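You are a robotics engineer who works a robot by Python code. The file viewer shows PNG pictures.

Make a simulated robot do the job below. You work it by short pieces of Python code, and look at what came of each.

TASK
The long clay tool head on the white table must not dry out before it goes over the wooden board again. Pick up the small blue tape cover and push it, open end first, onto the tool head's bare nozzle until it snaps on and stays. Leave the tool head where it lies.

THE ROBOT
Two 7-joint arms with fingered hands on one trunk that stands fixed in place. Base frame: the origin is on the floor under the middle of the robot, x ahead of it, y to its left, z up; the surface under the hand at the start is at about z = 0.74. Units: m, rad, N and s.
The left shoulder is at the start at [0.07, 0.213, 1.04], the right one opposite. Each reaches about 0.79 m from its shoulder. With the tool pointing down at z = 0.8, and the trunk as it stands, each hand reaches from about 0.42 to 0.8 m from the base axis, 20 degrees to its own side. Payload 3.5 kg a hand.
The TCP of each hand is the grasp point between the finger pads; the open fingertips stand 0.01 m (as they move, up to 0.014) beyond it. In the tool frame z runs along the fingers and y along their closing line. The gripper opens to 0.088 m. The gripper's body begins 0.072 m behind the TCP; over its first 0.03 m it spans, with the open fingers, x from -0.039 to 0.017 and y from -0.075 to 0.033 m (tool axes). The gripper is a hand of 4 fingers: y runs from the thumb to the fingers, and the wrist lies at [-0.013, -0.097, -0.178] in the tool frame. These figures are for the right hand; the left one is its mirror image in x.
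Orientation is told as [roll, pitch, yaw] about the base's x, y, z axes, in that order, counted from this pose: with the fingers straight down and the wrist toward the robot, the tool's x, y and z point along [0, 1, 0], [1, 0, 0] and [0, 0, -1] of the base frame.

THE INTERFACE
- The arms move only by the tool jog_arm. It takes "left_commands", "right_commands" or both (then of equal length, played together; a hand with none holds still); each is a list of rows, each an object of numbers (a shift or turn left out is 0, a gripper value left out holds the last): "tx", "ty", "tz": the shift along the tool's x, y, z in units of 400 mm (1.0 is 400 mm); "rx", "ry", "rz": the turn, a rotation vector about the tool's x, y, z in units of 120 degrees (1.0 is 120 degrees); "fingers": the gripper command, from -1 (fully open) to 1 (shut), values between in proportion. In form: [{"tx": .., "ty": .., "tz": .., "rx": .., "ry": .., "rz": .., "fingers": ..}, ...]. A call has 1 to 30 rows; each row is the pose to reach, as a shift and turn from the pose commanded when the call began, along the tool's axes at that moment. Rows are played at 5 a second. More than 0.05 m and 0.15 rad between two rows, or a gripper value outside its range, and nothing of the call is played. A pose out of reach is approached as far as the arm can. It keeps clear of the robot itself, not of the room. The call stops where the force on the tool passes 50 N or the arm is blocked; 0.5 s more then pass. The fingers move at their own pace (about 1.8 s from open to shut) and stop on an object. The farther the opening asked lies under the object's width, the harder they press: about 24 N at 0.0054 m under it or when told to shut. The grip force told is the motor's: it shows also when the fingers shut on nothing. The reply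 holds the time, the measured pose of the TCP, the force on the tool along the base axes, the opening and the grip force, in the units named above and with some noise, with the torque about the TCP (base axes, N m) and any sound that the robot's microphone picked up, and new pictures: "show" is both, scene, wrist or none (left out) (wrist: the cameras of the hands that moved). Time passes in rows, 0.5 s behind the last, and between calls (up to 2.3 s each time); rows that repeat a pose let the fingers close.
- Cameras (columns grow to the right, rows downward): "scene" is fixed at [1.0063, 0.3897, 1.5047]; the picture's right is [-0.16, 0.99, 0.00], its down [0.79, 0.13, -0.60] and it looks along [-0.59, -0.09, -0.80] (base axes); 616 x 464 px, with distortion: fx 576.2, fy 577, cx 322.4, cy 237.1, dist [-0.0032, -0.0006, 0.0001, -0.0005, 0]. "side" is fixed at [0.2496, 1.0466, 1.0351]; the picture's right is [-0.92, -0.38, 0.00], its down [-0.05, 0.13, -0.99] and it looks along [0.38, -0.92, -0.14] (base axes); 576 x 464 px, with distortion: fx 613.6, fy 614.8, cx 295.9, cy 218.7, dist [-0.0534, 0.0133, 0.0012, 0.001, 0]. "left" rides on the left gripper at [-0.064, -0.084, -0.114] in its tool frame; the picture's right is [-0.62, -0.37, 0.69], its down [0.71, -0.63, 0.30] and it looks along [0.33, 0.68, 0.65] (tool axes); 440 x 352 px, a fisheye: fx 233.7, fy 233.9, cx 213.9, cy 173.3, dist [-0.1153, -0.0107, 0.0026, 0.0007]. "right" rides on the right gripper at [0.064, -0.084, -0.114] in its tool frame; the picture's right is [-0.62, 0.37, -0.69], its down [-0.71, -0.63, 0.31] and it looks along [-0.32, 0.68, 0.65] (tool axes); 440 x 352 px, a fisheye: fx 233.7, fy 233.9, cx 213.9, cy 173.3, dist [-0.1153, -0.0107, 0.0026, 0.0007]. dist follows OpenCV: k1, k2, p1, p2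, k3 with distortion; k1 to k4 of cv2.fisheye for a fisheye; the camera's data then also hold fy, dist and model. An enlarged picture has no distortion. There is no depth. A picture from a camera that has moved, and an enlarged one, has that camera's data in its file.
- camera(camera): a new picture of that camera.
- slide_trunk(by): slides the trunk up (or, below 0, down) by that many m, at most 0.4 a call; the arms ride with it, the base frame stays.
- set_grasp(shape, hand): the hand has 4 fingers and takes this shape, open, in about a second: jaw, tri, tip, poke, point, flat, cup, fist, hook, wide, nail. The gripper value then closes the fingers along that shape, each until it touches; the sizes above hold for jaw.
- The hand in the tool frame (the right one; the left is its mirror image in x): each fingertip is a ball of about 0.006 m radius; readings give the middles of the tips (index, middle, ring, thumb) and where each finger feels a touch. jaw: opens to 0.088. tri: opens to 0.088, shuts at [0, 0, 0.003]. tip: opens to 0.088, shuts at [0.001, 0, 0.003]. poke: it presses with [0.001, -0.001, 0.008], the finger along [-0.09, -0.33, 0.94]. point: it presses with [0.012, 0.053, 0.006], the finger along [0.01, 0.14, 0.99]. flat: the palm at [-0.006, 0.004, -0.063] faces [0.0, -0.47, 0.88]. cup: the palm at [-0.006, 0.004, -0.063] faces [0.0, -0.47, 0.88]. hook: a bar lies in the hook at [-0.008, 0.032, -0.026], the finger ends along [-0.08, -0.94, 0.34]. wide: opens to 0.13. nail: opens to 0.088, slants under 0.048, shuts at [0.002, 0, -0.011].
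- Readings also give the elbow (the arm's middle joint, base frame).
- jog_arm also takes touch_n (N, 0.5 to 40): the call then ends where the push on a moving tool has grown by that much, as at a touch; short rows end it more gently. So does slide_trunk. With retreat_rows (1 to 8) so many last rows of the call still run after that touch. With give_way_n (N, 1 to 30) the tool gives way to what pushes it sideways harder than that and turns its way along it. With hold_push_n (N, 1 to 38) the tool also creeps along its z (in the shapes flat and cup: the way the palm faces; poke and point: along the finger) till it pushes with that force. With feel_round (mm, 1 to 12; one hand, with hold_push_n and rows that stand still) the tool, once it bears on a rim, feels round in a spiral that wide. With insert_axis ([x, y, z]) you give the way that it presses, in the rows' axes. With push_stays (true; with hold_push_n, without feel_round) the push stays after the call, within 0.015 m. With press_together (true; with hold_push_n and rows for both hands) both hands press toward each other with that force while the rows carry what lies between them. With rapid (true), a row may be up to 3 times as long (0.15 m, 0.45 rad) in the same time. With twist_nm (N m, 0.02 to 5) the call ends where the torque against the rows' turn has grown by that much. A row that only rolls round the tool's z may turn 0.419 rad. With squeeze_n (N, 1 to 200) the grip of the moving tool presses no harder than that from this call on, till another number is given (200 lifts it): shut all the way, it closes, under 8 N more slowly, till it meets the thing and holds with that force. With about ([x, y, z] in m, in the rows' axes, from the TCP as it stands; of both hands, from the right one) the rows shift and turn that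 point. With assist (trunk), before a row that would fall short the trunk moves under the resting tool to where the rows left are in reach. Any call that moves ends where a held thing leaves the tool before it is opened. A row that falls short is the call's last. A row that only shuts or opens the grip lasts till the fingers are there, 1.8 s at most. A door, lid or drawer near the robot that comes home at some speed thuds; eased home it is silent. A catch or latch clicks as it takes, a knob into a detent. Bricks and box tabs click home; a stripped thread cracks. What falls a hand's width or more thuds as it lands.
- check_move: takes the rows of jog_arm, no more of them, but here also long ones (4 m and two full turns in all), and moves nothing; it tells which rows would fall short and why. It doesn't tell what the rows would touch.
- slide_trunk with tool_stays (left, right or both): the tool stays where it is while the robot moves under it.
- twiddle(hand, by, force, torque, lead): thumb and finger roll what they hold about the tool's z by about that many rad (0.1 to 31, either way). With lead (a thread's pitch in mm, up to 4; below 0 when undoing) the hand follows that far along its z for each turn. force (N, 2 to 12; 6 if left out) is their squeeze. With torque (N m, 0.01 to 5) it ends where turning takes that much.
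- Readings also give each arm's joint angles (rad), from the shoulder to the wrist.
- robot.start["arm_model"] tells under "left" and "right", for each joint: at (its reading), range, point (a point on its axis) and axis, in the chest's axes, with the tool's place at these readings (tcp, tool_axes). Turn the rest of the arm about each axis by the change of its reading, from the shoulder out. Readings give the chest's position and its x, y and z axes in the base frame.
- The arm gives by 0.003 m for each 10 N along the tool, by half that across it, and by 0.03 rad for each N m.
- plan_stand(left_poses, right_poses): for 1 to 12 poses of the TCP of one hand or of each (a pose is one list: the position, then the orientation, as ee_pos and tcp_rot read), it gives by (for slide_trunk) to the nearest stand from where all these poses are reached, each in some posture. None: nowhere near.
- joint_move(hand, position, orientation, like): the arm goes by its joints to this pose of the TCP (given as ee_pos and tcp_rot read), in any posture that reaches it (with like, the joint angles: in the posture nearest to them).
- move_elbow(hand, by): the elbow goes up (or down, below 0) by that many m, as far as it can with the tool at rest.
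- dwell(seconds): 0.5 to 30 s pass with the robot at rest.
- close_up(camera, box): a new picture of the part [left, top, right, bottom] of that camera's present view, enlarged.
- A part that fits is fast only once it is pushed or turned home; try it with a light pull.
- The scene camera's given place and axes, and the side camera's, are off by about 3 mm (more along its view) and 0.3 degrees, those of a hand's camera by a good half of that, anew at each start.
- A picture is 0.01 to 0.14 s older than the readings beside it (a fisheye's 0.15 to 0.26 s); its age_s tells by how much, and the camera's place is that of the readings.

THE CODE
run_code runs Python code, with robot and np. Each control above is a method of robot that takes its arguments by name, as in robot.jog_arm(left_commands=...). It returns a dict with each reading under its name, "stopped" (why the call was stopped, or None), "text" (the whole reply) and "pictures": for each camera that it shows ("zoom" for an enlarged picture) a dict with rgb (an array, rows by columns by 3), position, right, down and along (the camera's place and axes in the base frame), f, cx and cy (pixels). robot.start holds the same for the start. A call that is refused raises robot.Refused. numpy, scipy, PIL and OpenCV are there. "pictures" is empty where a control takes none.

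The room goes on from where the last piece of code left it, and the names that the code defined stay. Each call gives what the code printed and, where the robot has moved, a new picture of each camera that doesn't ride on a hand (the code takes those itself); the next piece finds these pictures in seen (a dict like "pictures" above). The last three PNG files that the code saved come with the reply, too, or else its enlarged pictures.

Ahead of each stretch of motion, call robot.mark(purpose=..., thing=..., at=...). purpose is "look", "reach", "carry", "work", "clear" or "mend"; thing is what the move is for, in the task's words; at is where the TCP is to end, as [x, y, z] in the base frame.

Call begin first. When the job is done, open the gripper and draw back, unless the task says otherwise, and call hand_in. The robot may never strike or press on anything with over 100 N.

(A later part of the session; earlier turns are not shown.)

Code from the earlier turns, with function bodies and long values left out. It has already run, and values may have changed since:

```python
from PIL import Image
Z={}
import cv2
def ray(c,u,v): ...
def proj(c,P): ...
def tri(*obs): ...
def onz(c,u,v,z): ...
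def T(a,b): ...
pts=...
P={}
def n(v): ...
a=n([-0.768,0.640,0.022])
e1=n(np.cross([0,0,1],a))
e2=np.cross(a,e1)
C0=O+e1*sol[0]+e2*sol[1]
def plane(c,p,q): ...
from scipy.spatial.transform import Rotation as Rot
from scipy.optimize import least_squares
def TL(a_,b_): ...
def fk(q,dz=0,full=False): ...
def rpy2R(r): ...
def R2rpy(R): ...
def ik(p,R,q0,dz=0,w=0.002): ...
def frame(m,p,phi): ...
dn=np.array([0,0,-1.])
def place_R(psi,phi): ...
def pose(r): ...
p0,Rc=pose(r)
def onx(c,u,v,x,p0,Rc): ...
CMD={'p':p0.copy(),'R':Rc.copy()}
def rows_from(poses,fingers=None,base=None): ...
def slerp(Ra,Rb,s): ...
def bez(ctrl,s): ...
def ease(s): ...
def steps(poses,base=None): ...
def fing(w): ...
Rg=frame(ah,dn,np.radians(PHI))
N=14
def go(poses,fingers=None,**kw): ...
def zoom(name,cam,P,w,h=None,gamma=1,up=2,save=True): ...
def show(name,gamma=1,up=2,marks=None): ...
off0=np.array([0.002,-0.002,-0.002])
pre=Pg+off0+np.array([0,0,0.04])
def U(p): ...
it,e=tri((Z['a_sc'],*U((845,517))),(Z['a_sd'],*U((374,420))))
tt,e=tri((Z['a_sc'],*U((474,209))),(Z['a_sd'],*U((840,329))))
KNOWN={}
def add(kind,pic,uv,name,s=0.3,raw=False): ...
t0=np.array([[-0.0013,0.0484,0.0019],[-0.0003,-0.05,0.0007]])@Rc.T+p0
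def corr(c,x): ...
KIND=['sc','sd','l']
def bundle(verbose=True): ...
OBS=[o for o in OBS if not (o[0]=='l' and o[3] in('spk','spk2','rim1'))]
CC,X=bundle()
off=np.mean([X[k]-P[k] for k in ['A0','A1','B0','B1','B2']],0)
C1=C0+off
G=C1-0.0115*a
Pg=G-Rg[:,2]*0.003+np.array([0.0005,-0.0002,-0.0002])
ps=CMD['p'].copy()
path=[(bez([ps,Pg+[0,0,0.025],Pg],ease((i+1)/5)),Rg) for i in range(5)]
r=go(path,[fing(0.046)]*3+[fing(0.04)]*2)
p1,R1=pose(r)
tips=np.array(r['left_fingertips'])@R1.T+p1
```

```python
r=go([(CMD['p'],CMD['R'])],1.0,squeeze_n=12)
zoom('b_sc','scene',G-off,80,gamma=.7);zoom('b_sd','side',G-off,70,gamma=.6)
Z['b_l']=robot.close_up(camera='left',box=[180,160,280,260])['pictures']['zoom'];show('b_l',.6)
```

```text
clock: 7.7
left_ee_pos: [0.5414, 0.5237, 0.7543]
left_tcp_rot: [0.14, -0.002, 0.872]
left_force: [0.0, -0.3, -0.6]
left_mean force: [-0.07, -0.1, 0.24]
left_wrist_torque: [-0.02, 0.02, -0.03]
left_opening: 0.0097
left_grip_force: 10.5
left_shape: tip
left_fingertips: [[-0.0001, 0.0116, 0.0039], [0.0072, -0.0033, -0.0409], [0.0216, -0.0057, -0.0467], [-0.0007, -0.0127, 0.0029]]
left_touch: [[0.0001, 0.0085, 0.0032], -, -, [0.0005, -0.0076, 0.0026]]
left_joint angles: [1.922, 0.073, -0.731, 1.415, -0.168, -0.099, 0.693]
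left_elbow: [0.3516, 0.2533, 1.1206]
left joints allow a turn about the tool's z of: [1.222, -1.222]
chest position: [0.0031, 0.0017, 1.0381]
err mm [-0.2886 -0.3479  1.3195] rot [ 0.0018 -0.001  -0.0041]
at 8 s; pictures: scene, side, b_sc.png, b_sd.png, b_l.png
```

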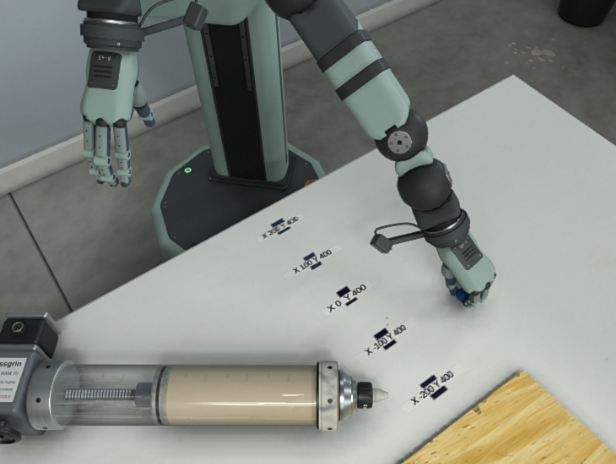

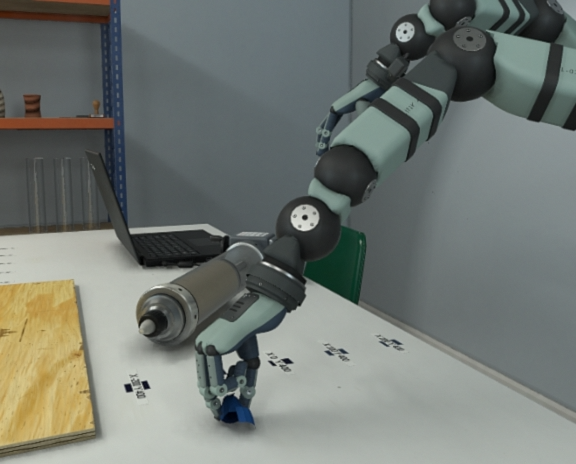

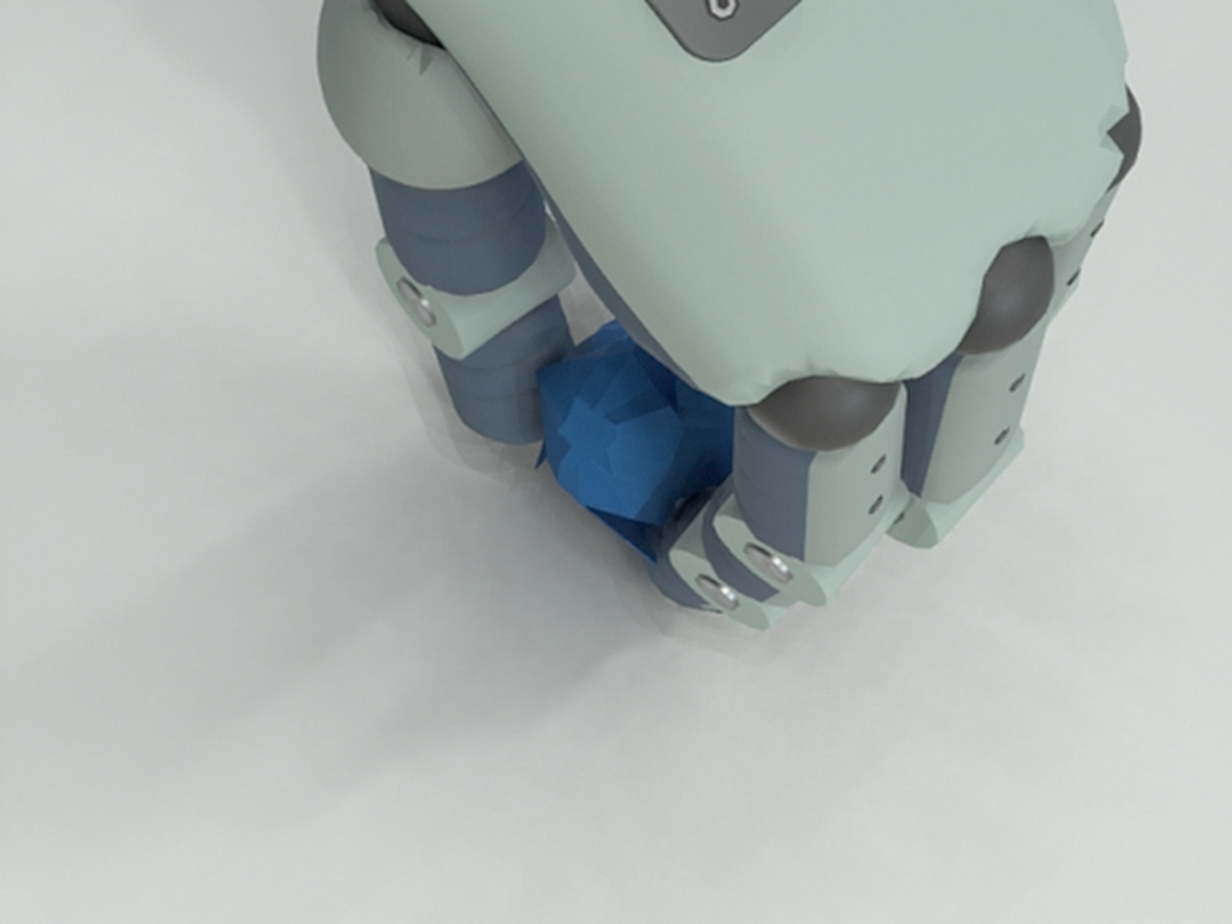

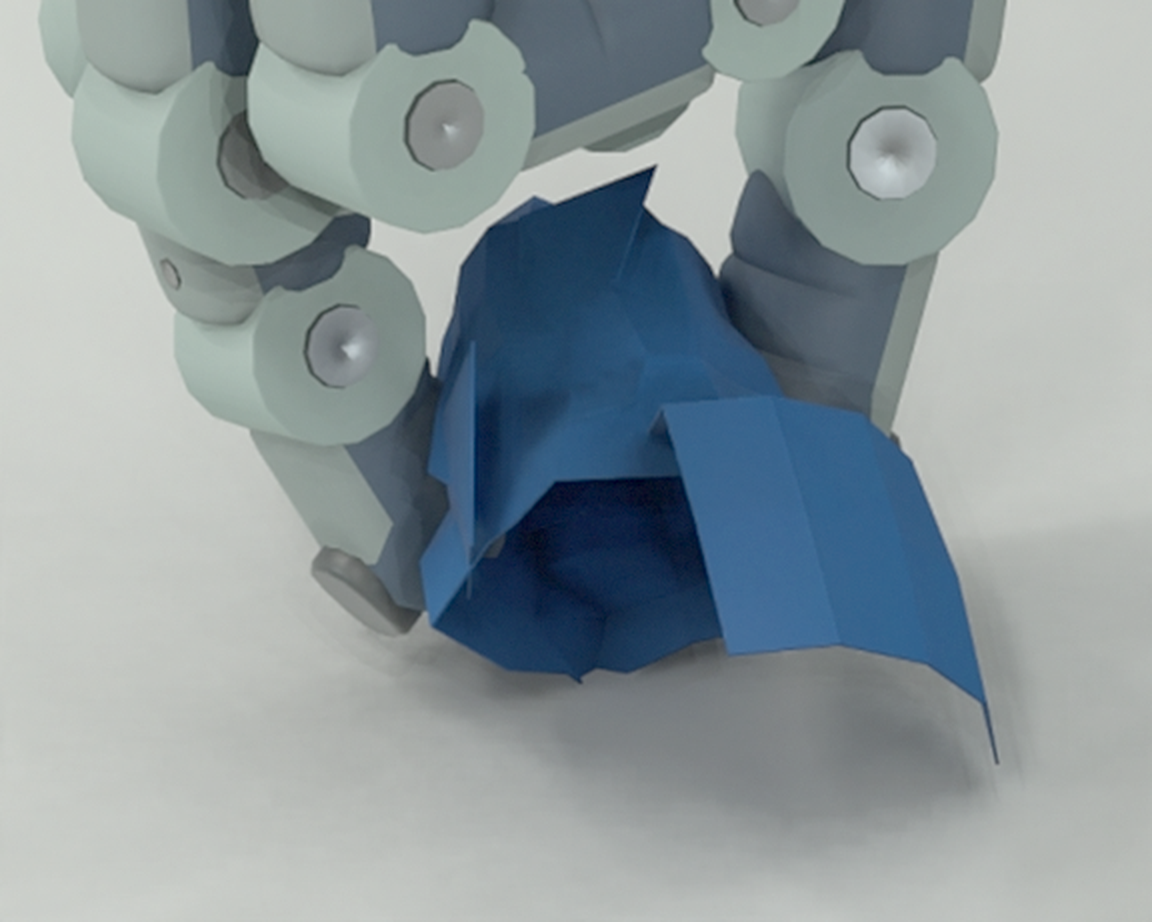

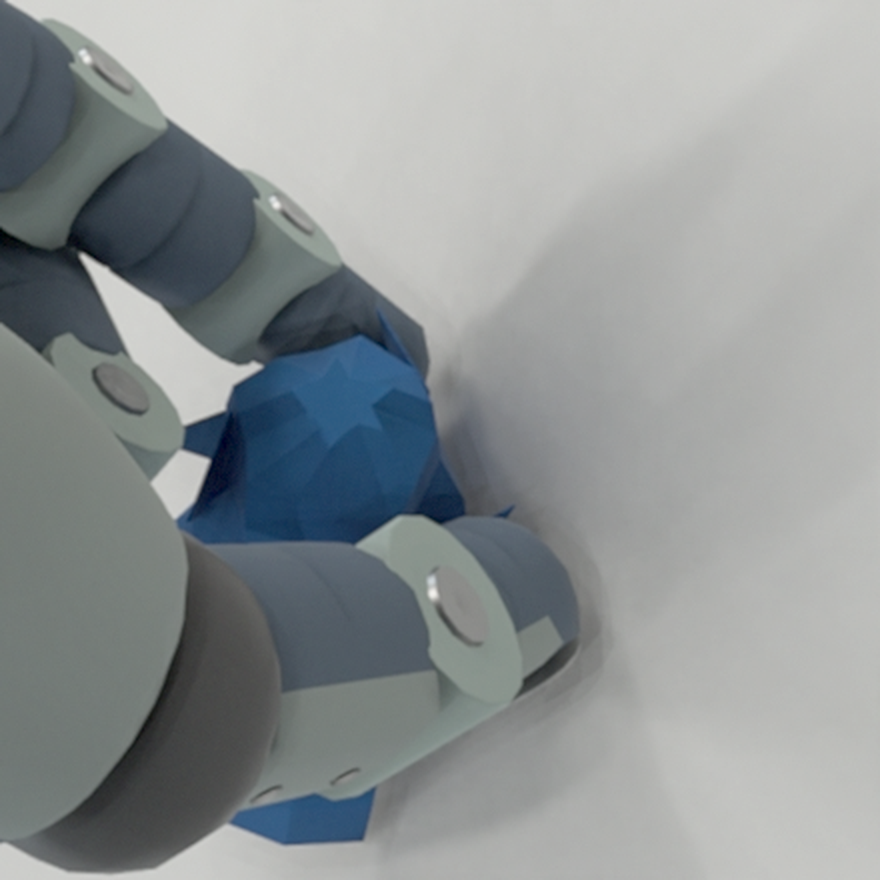

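```python
# cover model: origin at mouth centre, x = out of the mouth
Bc=np.c_[a,e1,e2]
MOD={k:Bc.T@(P[k]-C0) for k in P}
def fitpose(obs,p_init,R_init):
    def f(x):
        R=Rot.from_rotvec(x[3:]).as_matrix()@R_init;p=p_init+x[:3];res=[]
        for kind,pic,k,uv in obs:
            c=corr(Z[pic],CC[kind]);Pt=R@MOD[k]+p
            res+=list((proj(c,Pt)[0]-U(uv))/c['f']*np.linalg.norm(Pt-c['position'])*1000)
        return np.array(res)
    s=least_squares(f,np.zeros(6),x_scale=[1e-3]*3+[.05]*3,loss='soft_l1',f_scale=.4)
    print({o[0]+o[2]:q.round(1).tolist() for o,q in zip(obs,s.fun.reshape(-1,2))})
    return p_init+s.x[:3],Rot.from_rotvec(s.x[3:]).as_matrix()@R_init
obs=[('sd','b_sd',k,uv) for k,uv in {'A0':(729,654),'A1':(838,645),'A2':(929,663),'A3':(985,704),'A4':(998,764),'B0':(663,407),'B1':(777,396),'B2':(862,413),'B3':(912,459),'spk':(657,165),'spk2':(472,342),'rim1':(555,482),'rim2':(432,627)}.items()]
obs+=[('l','b_l','spk3',(378,312)),('sc','b_sc','spk3',(658,563))]
pc,Rcv=fitpose(obs,C1,Rot.from_rotvec(e1*0.5).as_matrix()@Bc)
p1,R1=pose(r)
print('mouth',pc,'axis',Rcv[:,0]);print('in tool',R1.T@(pc-p1),R1.T@Rcv)
for t in [0,3]: print('tip in cover frame',Rcv.T@(R1@np.array(r['left_fingertips'][t])+p1-pc))
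for k in ['A0','A2','A3','A4']: print(k,Rcv@MOD[k]+pc)
rr=robot.camera(camera='side');print(rr['text'])
zoom('c_sd','side',G-off,70,gamma=.45)
```

```text
{'sdA0': [0.1, -0.0], 'sdA1': [0.1, -0.1], 'sdA2': [-0.2, 0.1], 'sdA3': [0.0, -0.1], 'sdA4': [-0.2, -0.2], 'sdB0': [0.1, 0.0], 'sdB1': [-0.4, 0.0], 'sdB2': [0.0, 0.1], 'sdB3': [-0.0, 0.1], 'sdspk': [-0.1, 0.0], 'sdspk2': [0.5, 2.1], 'sdrim1': [-0.1, -0.2], 'sdrim2': [0.0, -0.3], 'lspk3': [0.5, -0.0], 'scspk3': [0.3, -0.3]}
mouth [0.5308 0.5352 0.7492] axis [-0.5797  0.6368 -0.5084]
in tool [0.0147 0.002  0.0072] [[ 0.7742 -0.0773  0.6283]
 [ 0.1137 -0.9594 -0.2581]
 [ 0.6227  0.2712 -0.734 ]]
tip in cover frame [-0.0124 -0.009  -0.0093]
tip in cover frame [-0.0163  0.0141 -0.0027]
A0 [0.5148 0.5539 0.7561]
A2 [0.5072 0.5435 0.7521]
A3 [0.5059 0.5381 0.7474]
A4 [0.5071 0.5344 0.7417]
taken
at 8 s; pictures: c_sd.png
```

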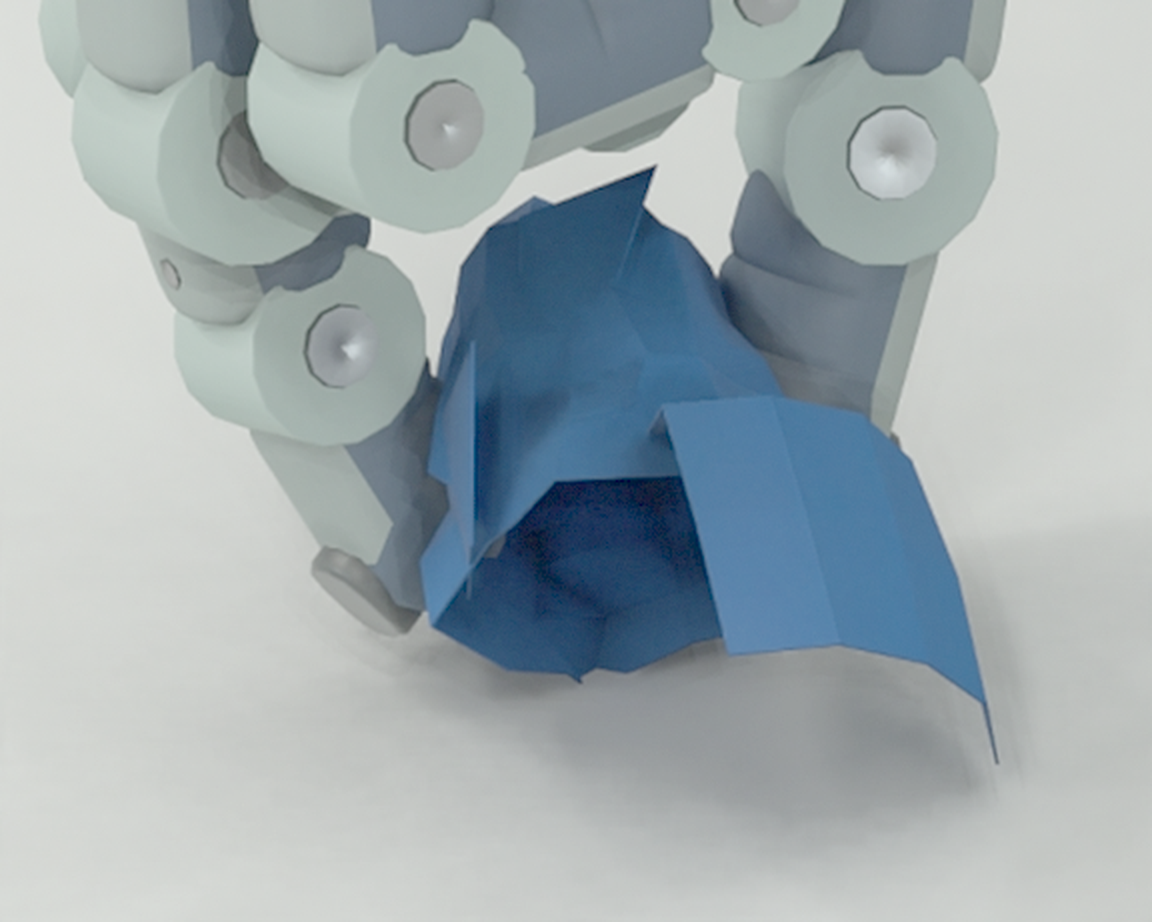

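```python
robot.mark(purpose='mend',thing='small blue tape cover',at=[round(float(x),3) for x in CMD['p']])
r=go([(CMD['p'],CMD['R'])],fing(0.034))
zoom('b_sc','scene',G-off,70,gamma=.6);zoom('b_sd','side',G-off,70,gamma=.6)
Z['b_l']=robot.close_up(camera='left',box=[180,160,280,260])['pictures']['zoom'];show('b_l',.6)
```

```text
clock: 9.2
left_ee_pos: [0.5414, 0.5238, 0.7542]
left_tcp_rot: [0.14, -0.002, 0.872]
left_force: [0.1, 0.2, 0.6]
left_mean force: [-0.12, 0.12, 0.02]
left_wrist_torque: [-0.03, -0.03, -0.01]
left_opening: 0.0323
left_grip_force: 0.0
left_shape: tip
left_fingertips: [[0.0005, 0.0227, 0.0037], [0.0072, -0.0033, -0.0409], [0.0216, -0.0057, -0.0467], [-0.0003, -0.0237, 0.0036]]
left_joint angles: [1.922, 0.073, -0.731, 1.415, -0.168, -0.099, 0.693]
left_elbow: [0.3516, 0.2533, 1.1206]
left joints allow a turn about the tool's z of: [1.222, -1.222]
chest position: [0.0031, 0.0017, 1.0381]
err mm [-0.2886 -0.2479  1.2195] rot [ 0.0018 -0.001  -0.0041]
at 9 s; pictures: scene, side, b_sc.png, b_sd.png, b_l.png
```

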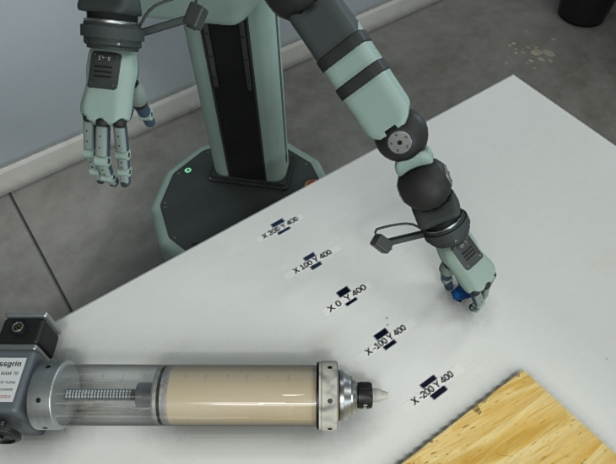

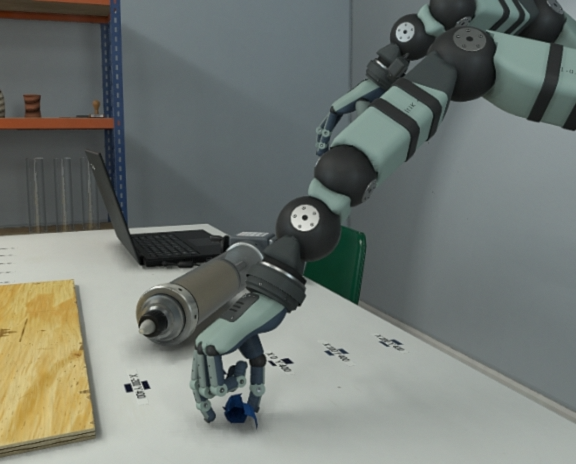

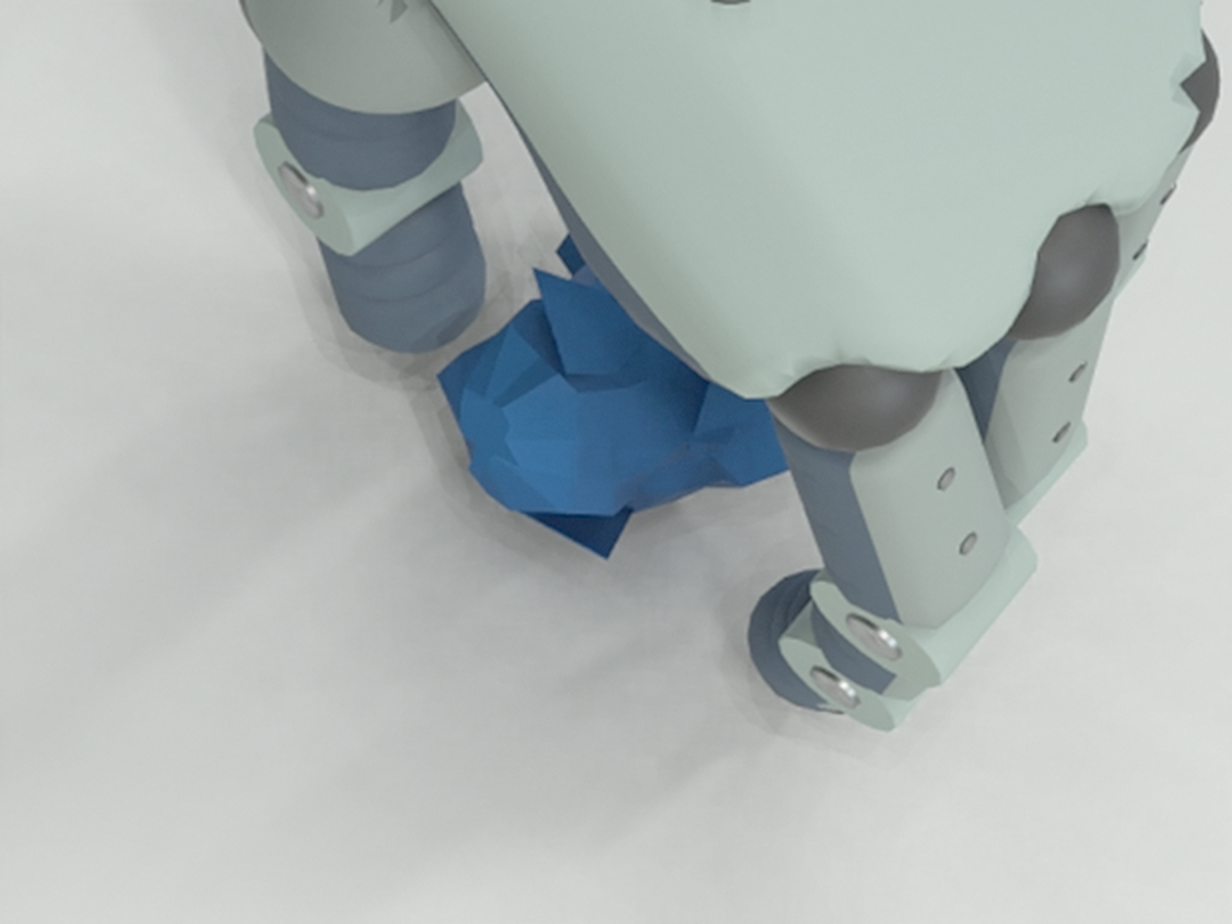

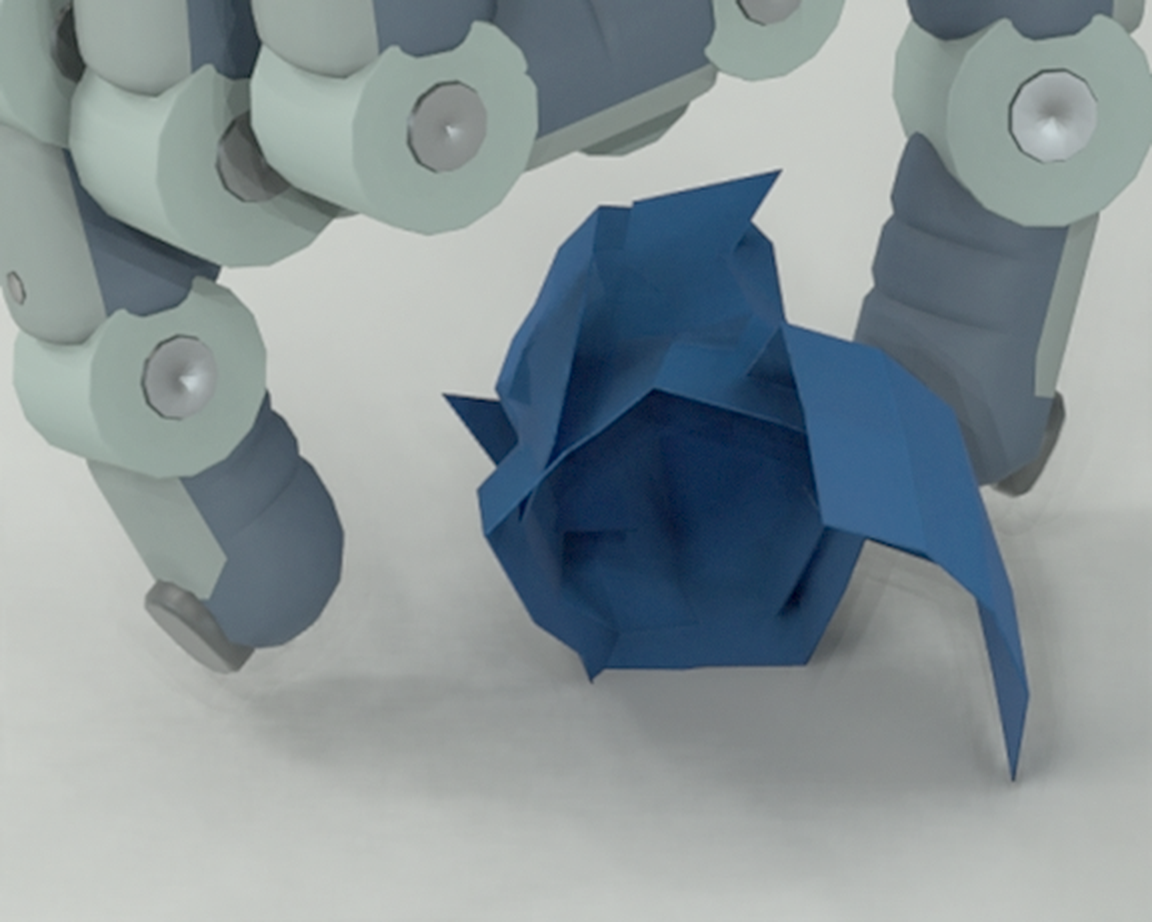

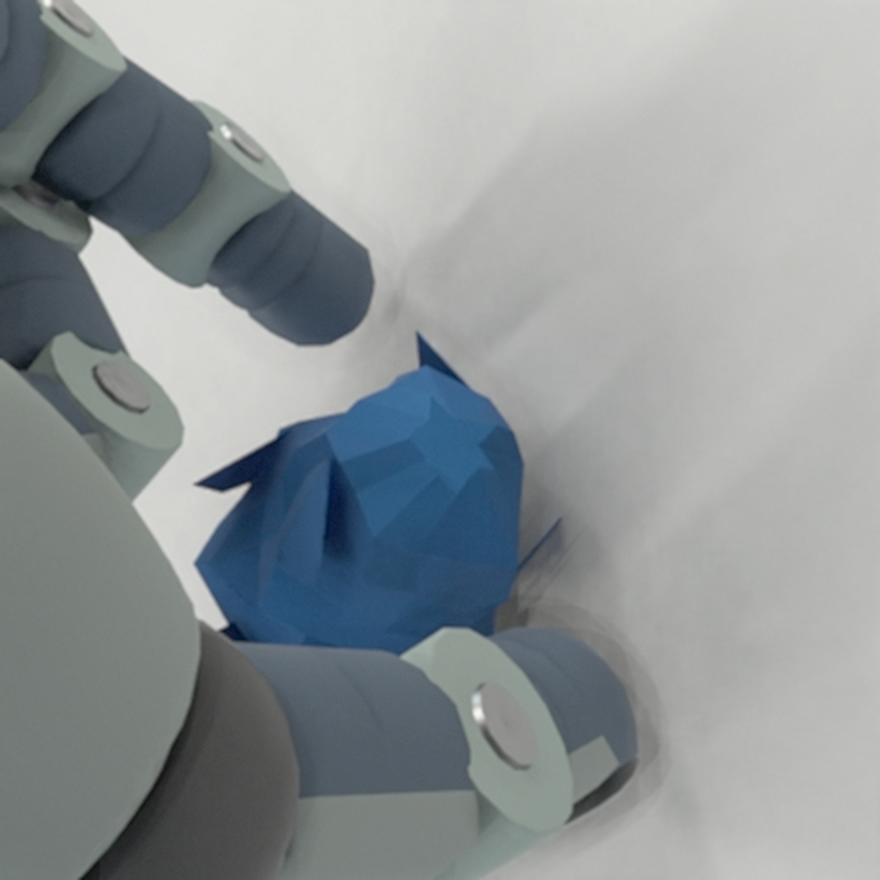

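```python
obs=[('sd','b_sd',k,uv) for k,uv in {'A0':(823,526),'A1':(929,559),'A3':(1028,696),'A4':(1014,780),'B0':(783,323),'B1':(877,347),'B2':(950,407),'spk':(781,170),'spk3':(442,394),'rim1':(654,389),'rim2':(484,533)}.items()]
obs+=[('l','b_l',k,uv) for k,uv in {'spk3':(417,331),'spk2':(195,485),'rim1':(195,565),'spk_b':(329,432)}.items()]
obs+=[('sc','b_sc',k,uv) for k,uv in {'spk':(533,267),'spk3':(608,558),'spk_b':(566,374)}.items()]
pc,Rcv=fitpose(obs,pc,Rcv)
p1,R1=pose(r)
print('mouth',pc,'axis',Rcv[:,0],'yaw',np.degrees(np.arctan2(Rcv[1,0],Rcv[0,0])),'pitch',np.degrees(np.arcsin(Rcv[2,0])));print('in tool',R1.T@(pc-p1),R1.T@Rcv)
for t in [0,3]: print('tip in cover frame',Rcv.T@(R1@np.array(r['left_fingertips'][t])+p1-pc))
for k in MOD: print(k,Rcv@MOD[k]+pc, (MOD[k]*1000).round(1))
def tric(*o): return tri(*[(corr(Z[pic],CC[kind]),*U(uv)) for kind,pic,uv in o])
q,e=tric(('sc','b_sc',(480,435)),('l','b_l',(452,445)));print('closed end',q,e,Rcv.T@(q-pc))
# outline rings for comparison
th=np.linspace(0,2*np.pi,24,endpoint=False)
def ring(s,rad): return np.c_[np.full(24,s),rad*np.cos(th),rad*np.sin(th)]@Rcv.T+pc
for k,kind in [('b_sc','sc'),('b_sd','sd'),('b_l','l')]:
    Z[k+'c']=corr(Z[k],CC[kind]);show(k+'c',.6,2,np.r_[ring(0,.0105),ring(-.02,.008)])
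```

```text
{'sdA0': [0.2, 0.1], 'sdA1': [-0.3, -0.3], 'sdA3': [-0.0, -0.2], 'sdA4': [-0.1, -0.3], 'sdB0': [-0.1, 0.3], 'sdB1': [0.1, 0.3], 'sdB2': [0.1, 0.2], 'sdspk': [-0.3, -0.1], 'sdspk3': [-0.1, -0.4], 'sdrim1': [-0.2, -0.1], 'sdrim2': [0.1, -0.1], 'lspk3': [0.5, 0.1], 'lspk2': [-2.7, 2.4], 'lrim1': [0.8, 0.1], 'lspk_b': [0.8, 2.0], 'scspk': [0.2, 0.2], 'scspk3': [0.1, -0.0], 'scspk_b': [0.2, 0.0]}
mouth [0.5297 0.5312 0.7494] axis [-0.5613  0.7701 -0.303 ] yaw 126.0858030911528 pitch -17.637143851612088
in tool [ 0.0129 -0.0019  0.0066] [[ 0.8738 -0.0717  0.481 ]
 [ 0.2279 -0.8133 -0.5354]
 [ 0.4296  0.5775 -0.6943]]
tip in cover frame [-0.0065 -0.0208 -0.0171]
tip in cover frame [-0.0178  0.017   0.0074]
A0 [0.5125 0.546  0.761 ] [17.6 -6.7 17.2]
A1 [0.5081 0.5416 0.7581] [17.5 -0.  18.5]
A2 [0.5056 0.5376 0.7529] [17.4  6.8 16.8]
A3 [0.505  0.5343 0.7465] [17.2 13.  13. ]
A4 [0.5068 0.5329 0.74  ] [17.  16.6  7.2]
B0 [0.5225 0.5326 0.7661] [ 0.1 -6.7 16.9]
B1 [0.518  0.5281 0.7634] [-0.  -0.1 18.4]
B2 [0.5152 0.524  0.7583] [-0.1  7.  17.1]
B3 [0.5149 0.5212 0.7519] [-0.1 12.5 13. ]
B4 [0.5159 0.5187 0.7464] [-0.9 16.7  8.6]
spk [0.5324 0.5141 0.7671] [-20.   -1.2  14.4]
spk_b [0.5412 0.5175 0.7648] [-21.6  -6.6   6.6]
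spk2 [0.534  0.534  0.7684] [ -6.  -15.1  11.1]
spk3 [0.5517 0.5235 0.7529] [-19.3  -8.9 -10.1]
rim1 [0.5299 0.5356 0.7622] [ -0.5 -10.2   8.7]
rim0 [0.5253 0.5315 0.7617] [-1. -5. 12.]
rim2 [0.5395 0.5394 0.7526] [ -0.2 -12.1  -5.2]
closed end [0.544  0.5115 0.7587] [0.66, 0.66] [-0.026  -0.0009  0.0012]
at 9 s; pictures: b_scc.png, b_sdc.png, b_lc.png
```

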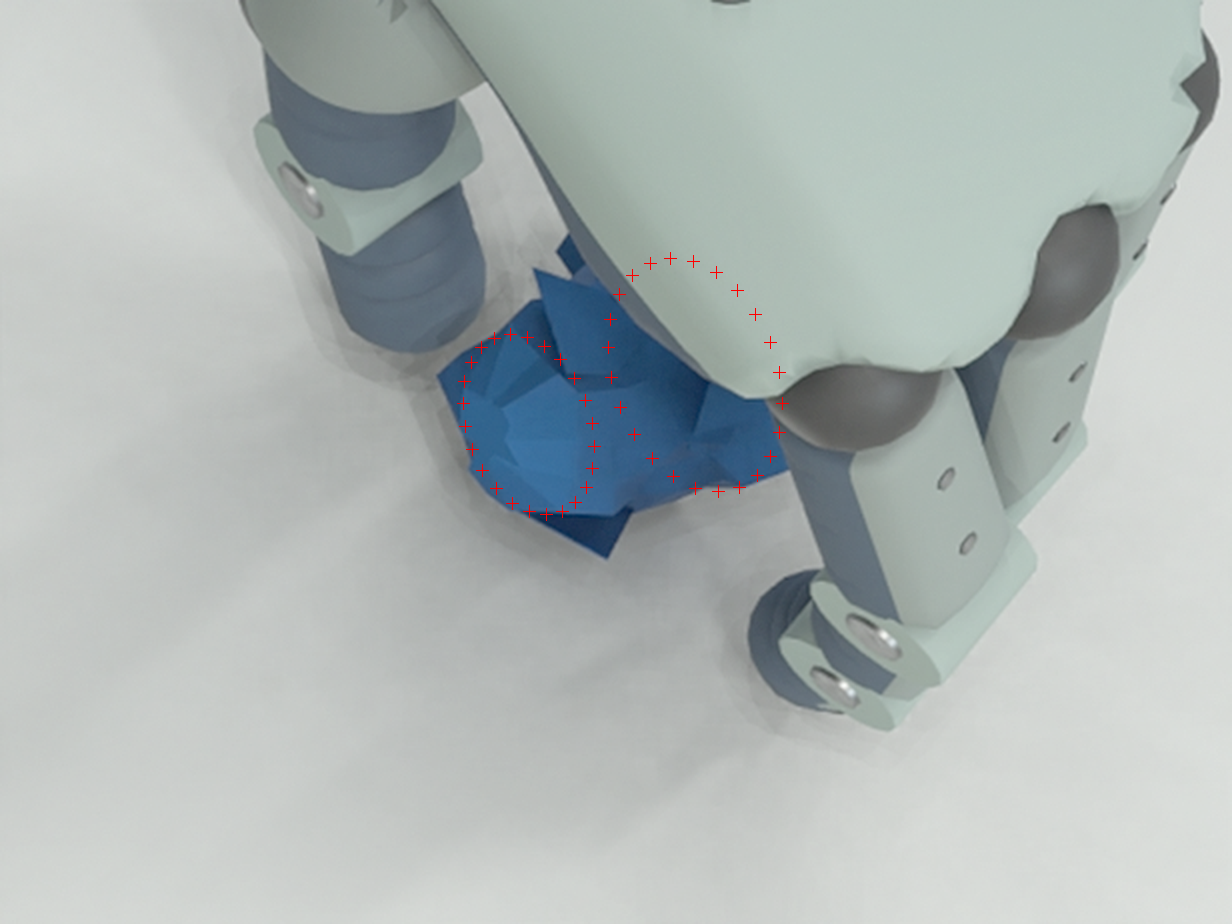

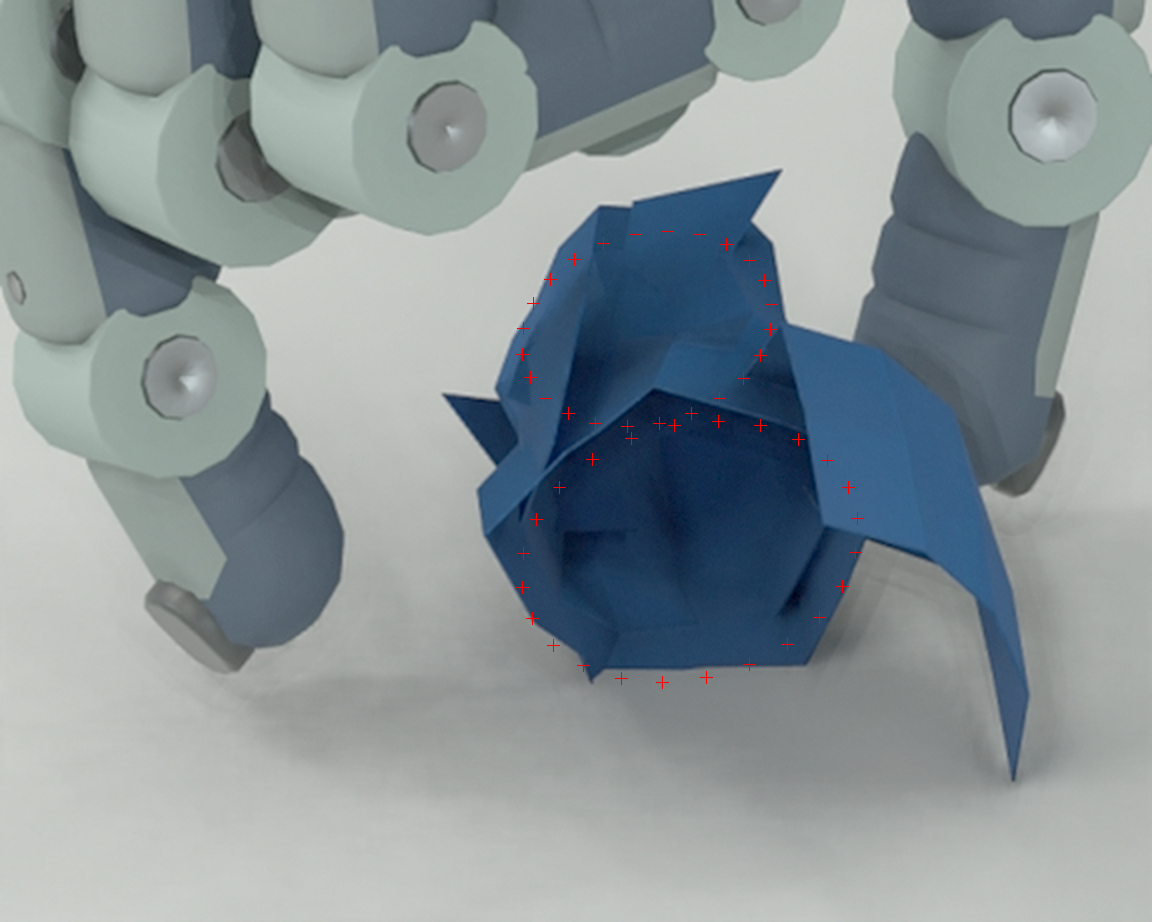

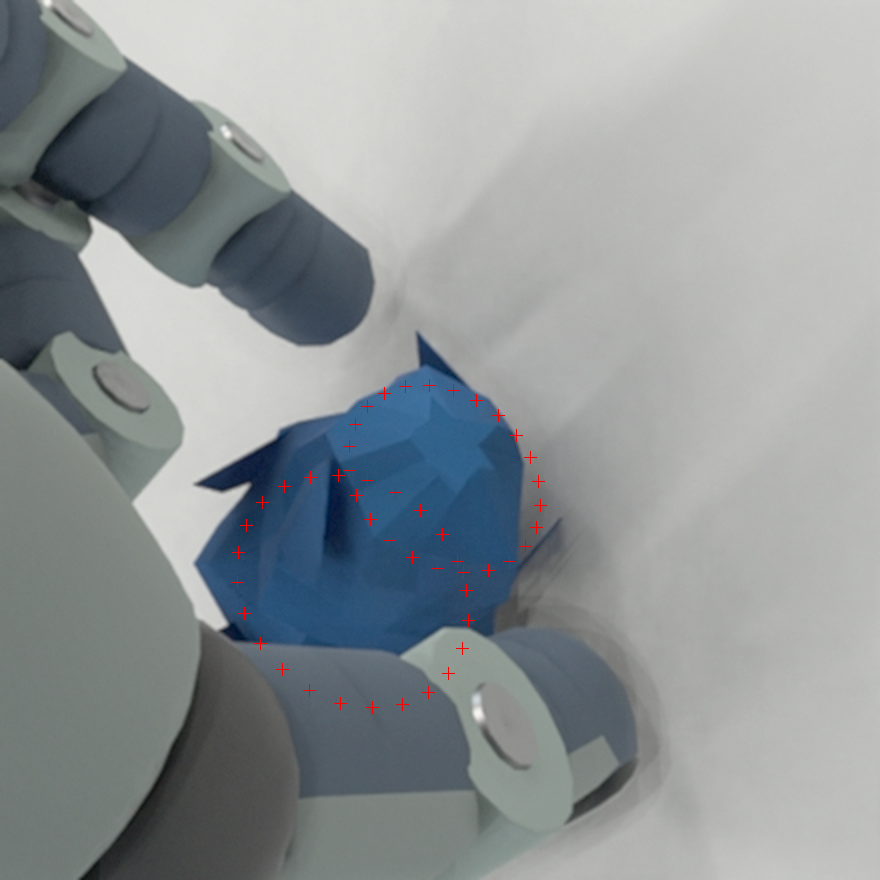

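```python
m=Rcv[:,0];pp=n(dn-m*(dn@m))
Rg2=frame(m,pp,np.radians(3))
Gc=pc-0.0105*m+Rcv@np.array([0,-0.0004,0.0004])
Pg2=Gc-Rg2@np.array([0,-0.0005,0.0034])-np.array([-0.0003,-0.0003,0.0011])
print(Pg2,R2rpy(Rg2))
robot.mark(purpose='mend',thing='small blue tape cover',at=[round(float(x),3) for x in Pg2])
ps,Rs=CMD['p'].copy(),CMD['R'].copy()
path=[(ps+(Pg2-ps)*ease((i+1)/5),slerp(Rs,Rg2,ease((i+1)/5))) for i in range(5)]
print(steps(path))
r=go(path)
p1,R1=pose(r)
for t in [0,3]: print('tip in cover frame',Rcv.T@(R1@np.array(r['left_fingertips'][t])+p1-pc))
zoom('b_sc','scene',G-off,70,gamma=.6);zoom('b_sd','side',G-off,70,gamma=.6)
Z['b_l']=robot.close_up(camera='left',box=[180,160,280,260])['pictures']['zoom'];show('b_l',.6)
```

```text
[0.5358 0.5246 0.7553] [-0.2555 -0.      0.6298]
(np.float64(0.0016762771197197485), 0.12193605217141179)
clock: 10.9
left_ee_pos: [0.5359, 0.5245, 0.7558]
left_tcp_rot: [-0.258, 0.001, 0.629]
left_force: [0.5, -0.5, -0.4]
left_wrist_torque: [0.01, 0.0, 0.0]
left_opening: 0.0323
left_grip_force: 0.1
left_shape: tip
left_fingertips: [[0.0005, 0.0227, 0.0037], [0.0072, -0.0033, -0.0409], [0.0216, -0.0057, -0.0467], [-0.0003, -0.0237, 0.0036]]
left_joint angles: [2.016, 0.394, -0.74, 1.431, -0.625, 0.166, 0.372]
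left_elbow: [0.3167, 0.3423, 1.1344]
left joints allow a turn about the tool's z of: [0.873, -1.92]
chest position: [0.0043, 0.0027, 1.0397]
err mm [ 0.1227 -0.068   0.454 ] rot [-0.0026 -0.0007 -0.0008]
tip in cover frame [-0.0099 -0.0185 -0.0148]
tip in cover frame [-0.0106  0.0181  0.0137]
at 11 s; pictures: scene, side, b_sc.png, b_sd.png, b_l.png
```

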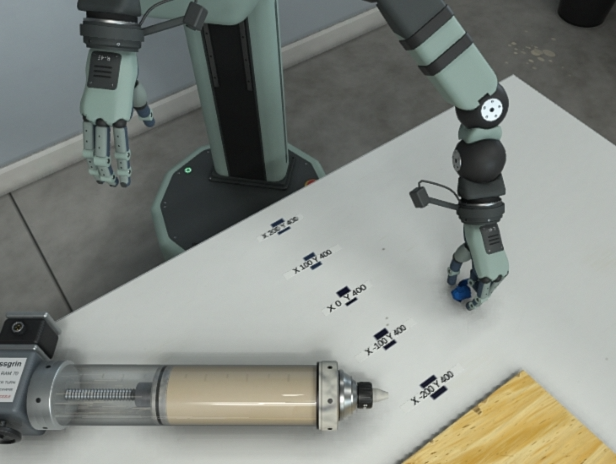

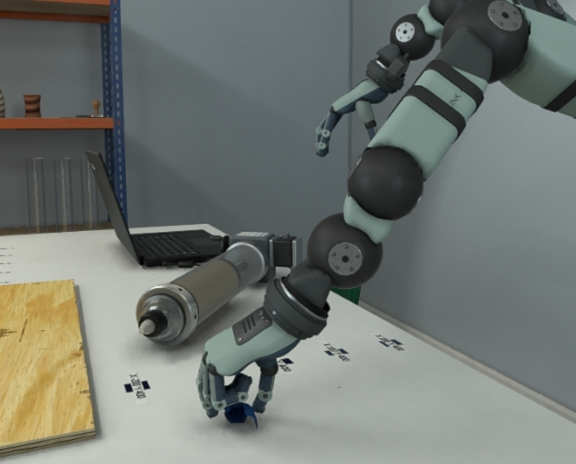

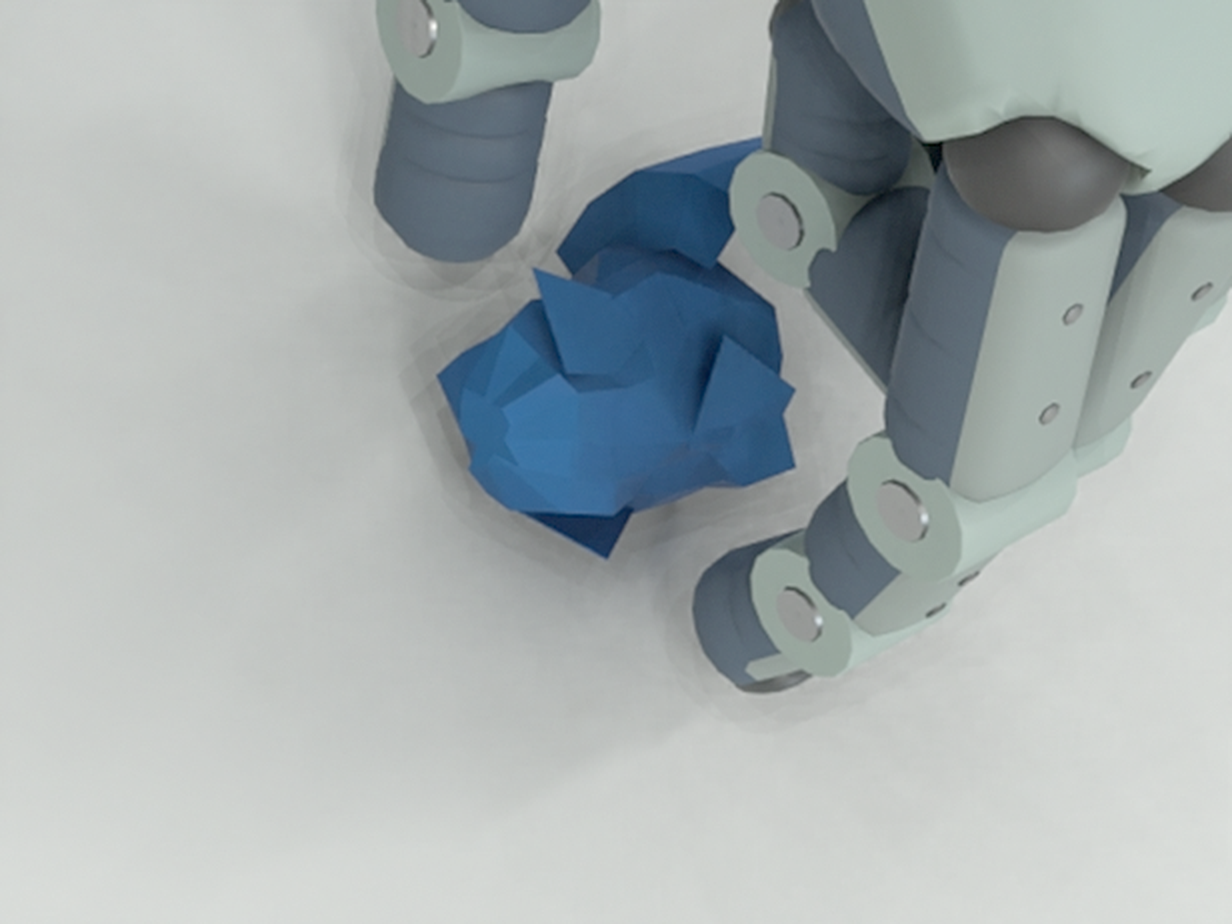

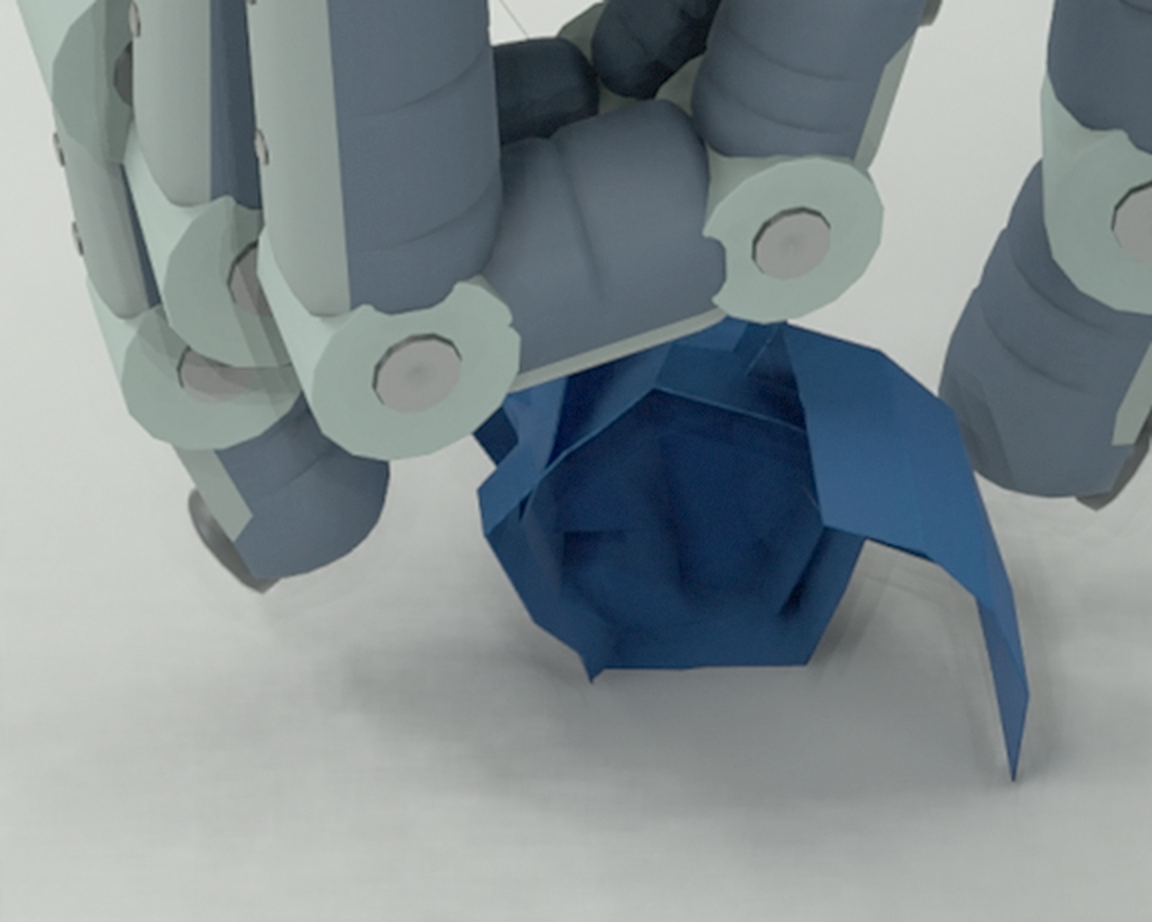

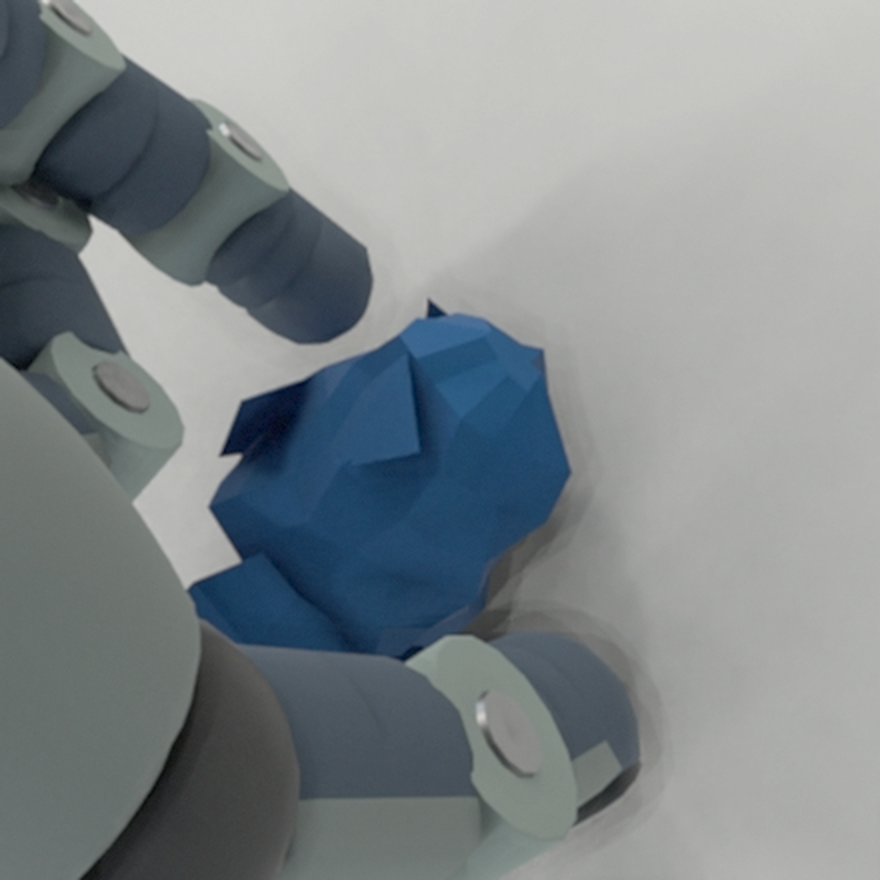

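```python
robot.mark(purpose='reach',thing='small blue tape cover',at=[round(float(x),3) for x in Pg2])
r=go([(CMD['p'],CMD['R'])],1.0,squeeze_n=5)
zoom('b_sc','scene',G-off,70,gamma=.6);zoom('b_sd','side',G-off,70,gamma=.6)
Z['b_l']=robot.close_up(camera='left',box=[180,160,280,260])['pictures']['zoom'];show('b_l',.6)
```

```text
clock: 12.4
left_ee_pos: [0.5357, 0.5246, 0.7556]
left_tcp_rot: [-0.257, -0.001, 0.628]
left_force: [0.4, 0.4, 0.7]
left_mean force: [0.04, 0.05, -0.13]
left_wrist_torque: [0.01, -0.02, 0.01]
left_opening: 0.0108
left_grip_force: 4.4
left_shape: tip
left_fingertips: [[0.0002, 0.0107, 0.0043], [0.0073, -0.0027, -0.0435], [0.021, -0.0061, -0.0501], [-0.0004, -0.015, 0.0026]]
left_touch: [[-0.0005, 0.0077, 0.0044], -, -, [0.0006, -0.0104, 0.0028]]
left_joint angles: [2.016, 0.394, -0.74, 1.431, -0.625, 0.166, 0.372]
left_elbow: [0.3167, 0.3423, 1.1344]
left joints allow a turn about the tool's z of: [0.873, -1.92]
chest position: [0.0043, 0.0027, 1.0397]
err mm [-0.0773  0.032   0.254 ] rot [-0.0007 -0.0017 -0.0018]
at 12 s; pictures: scene, side, b_sc.png, b_sd.png, b_l.png
```

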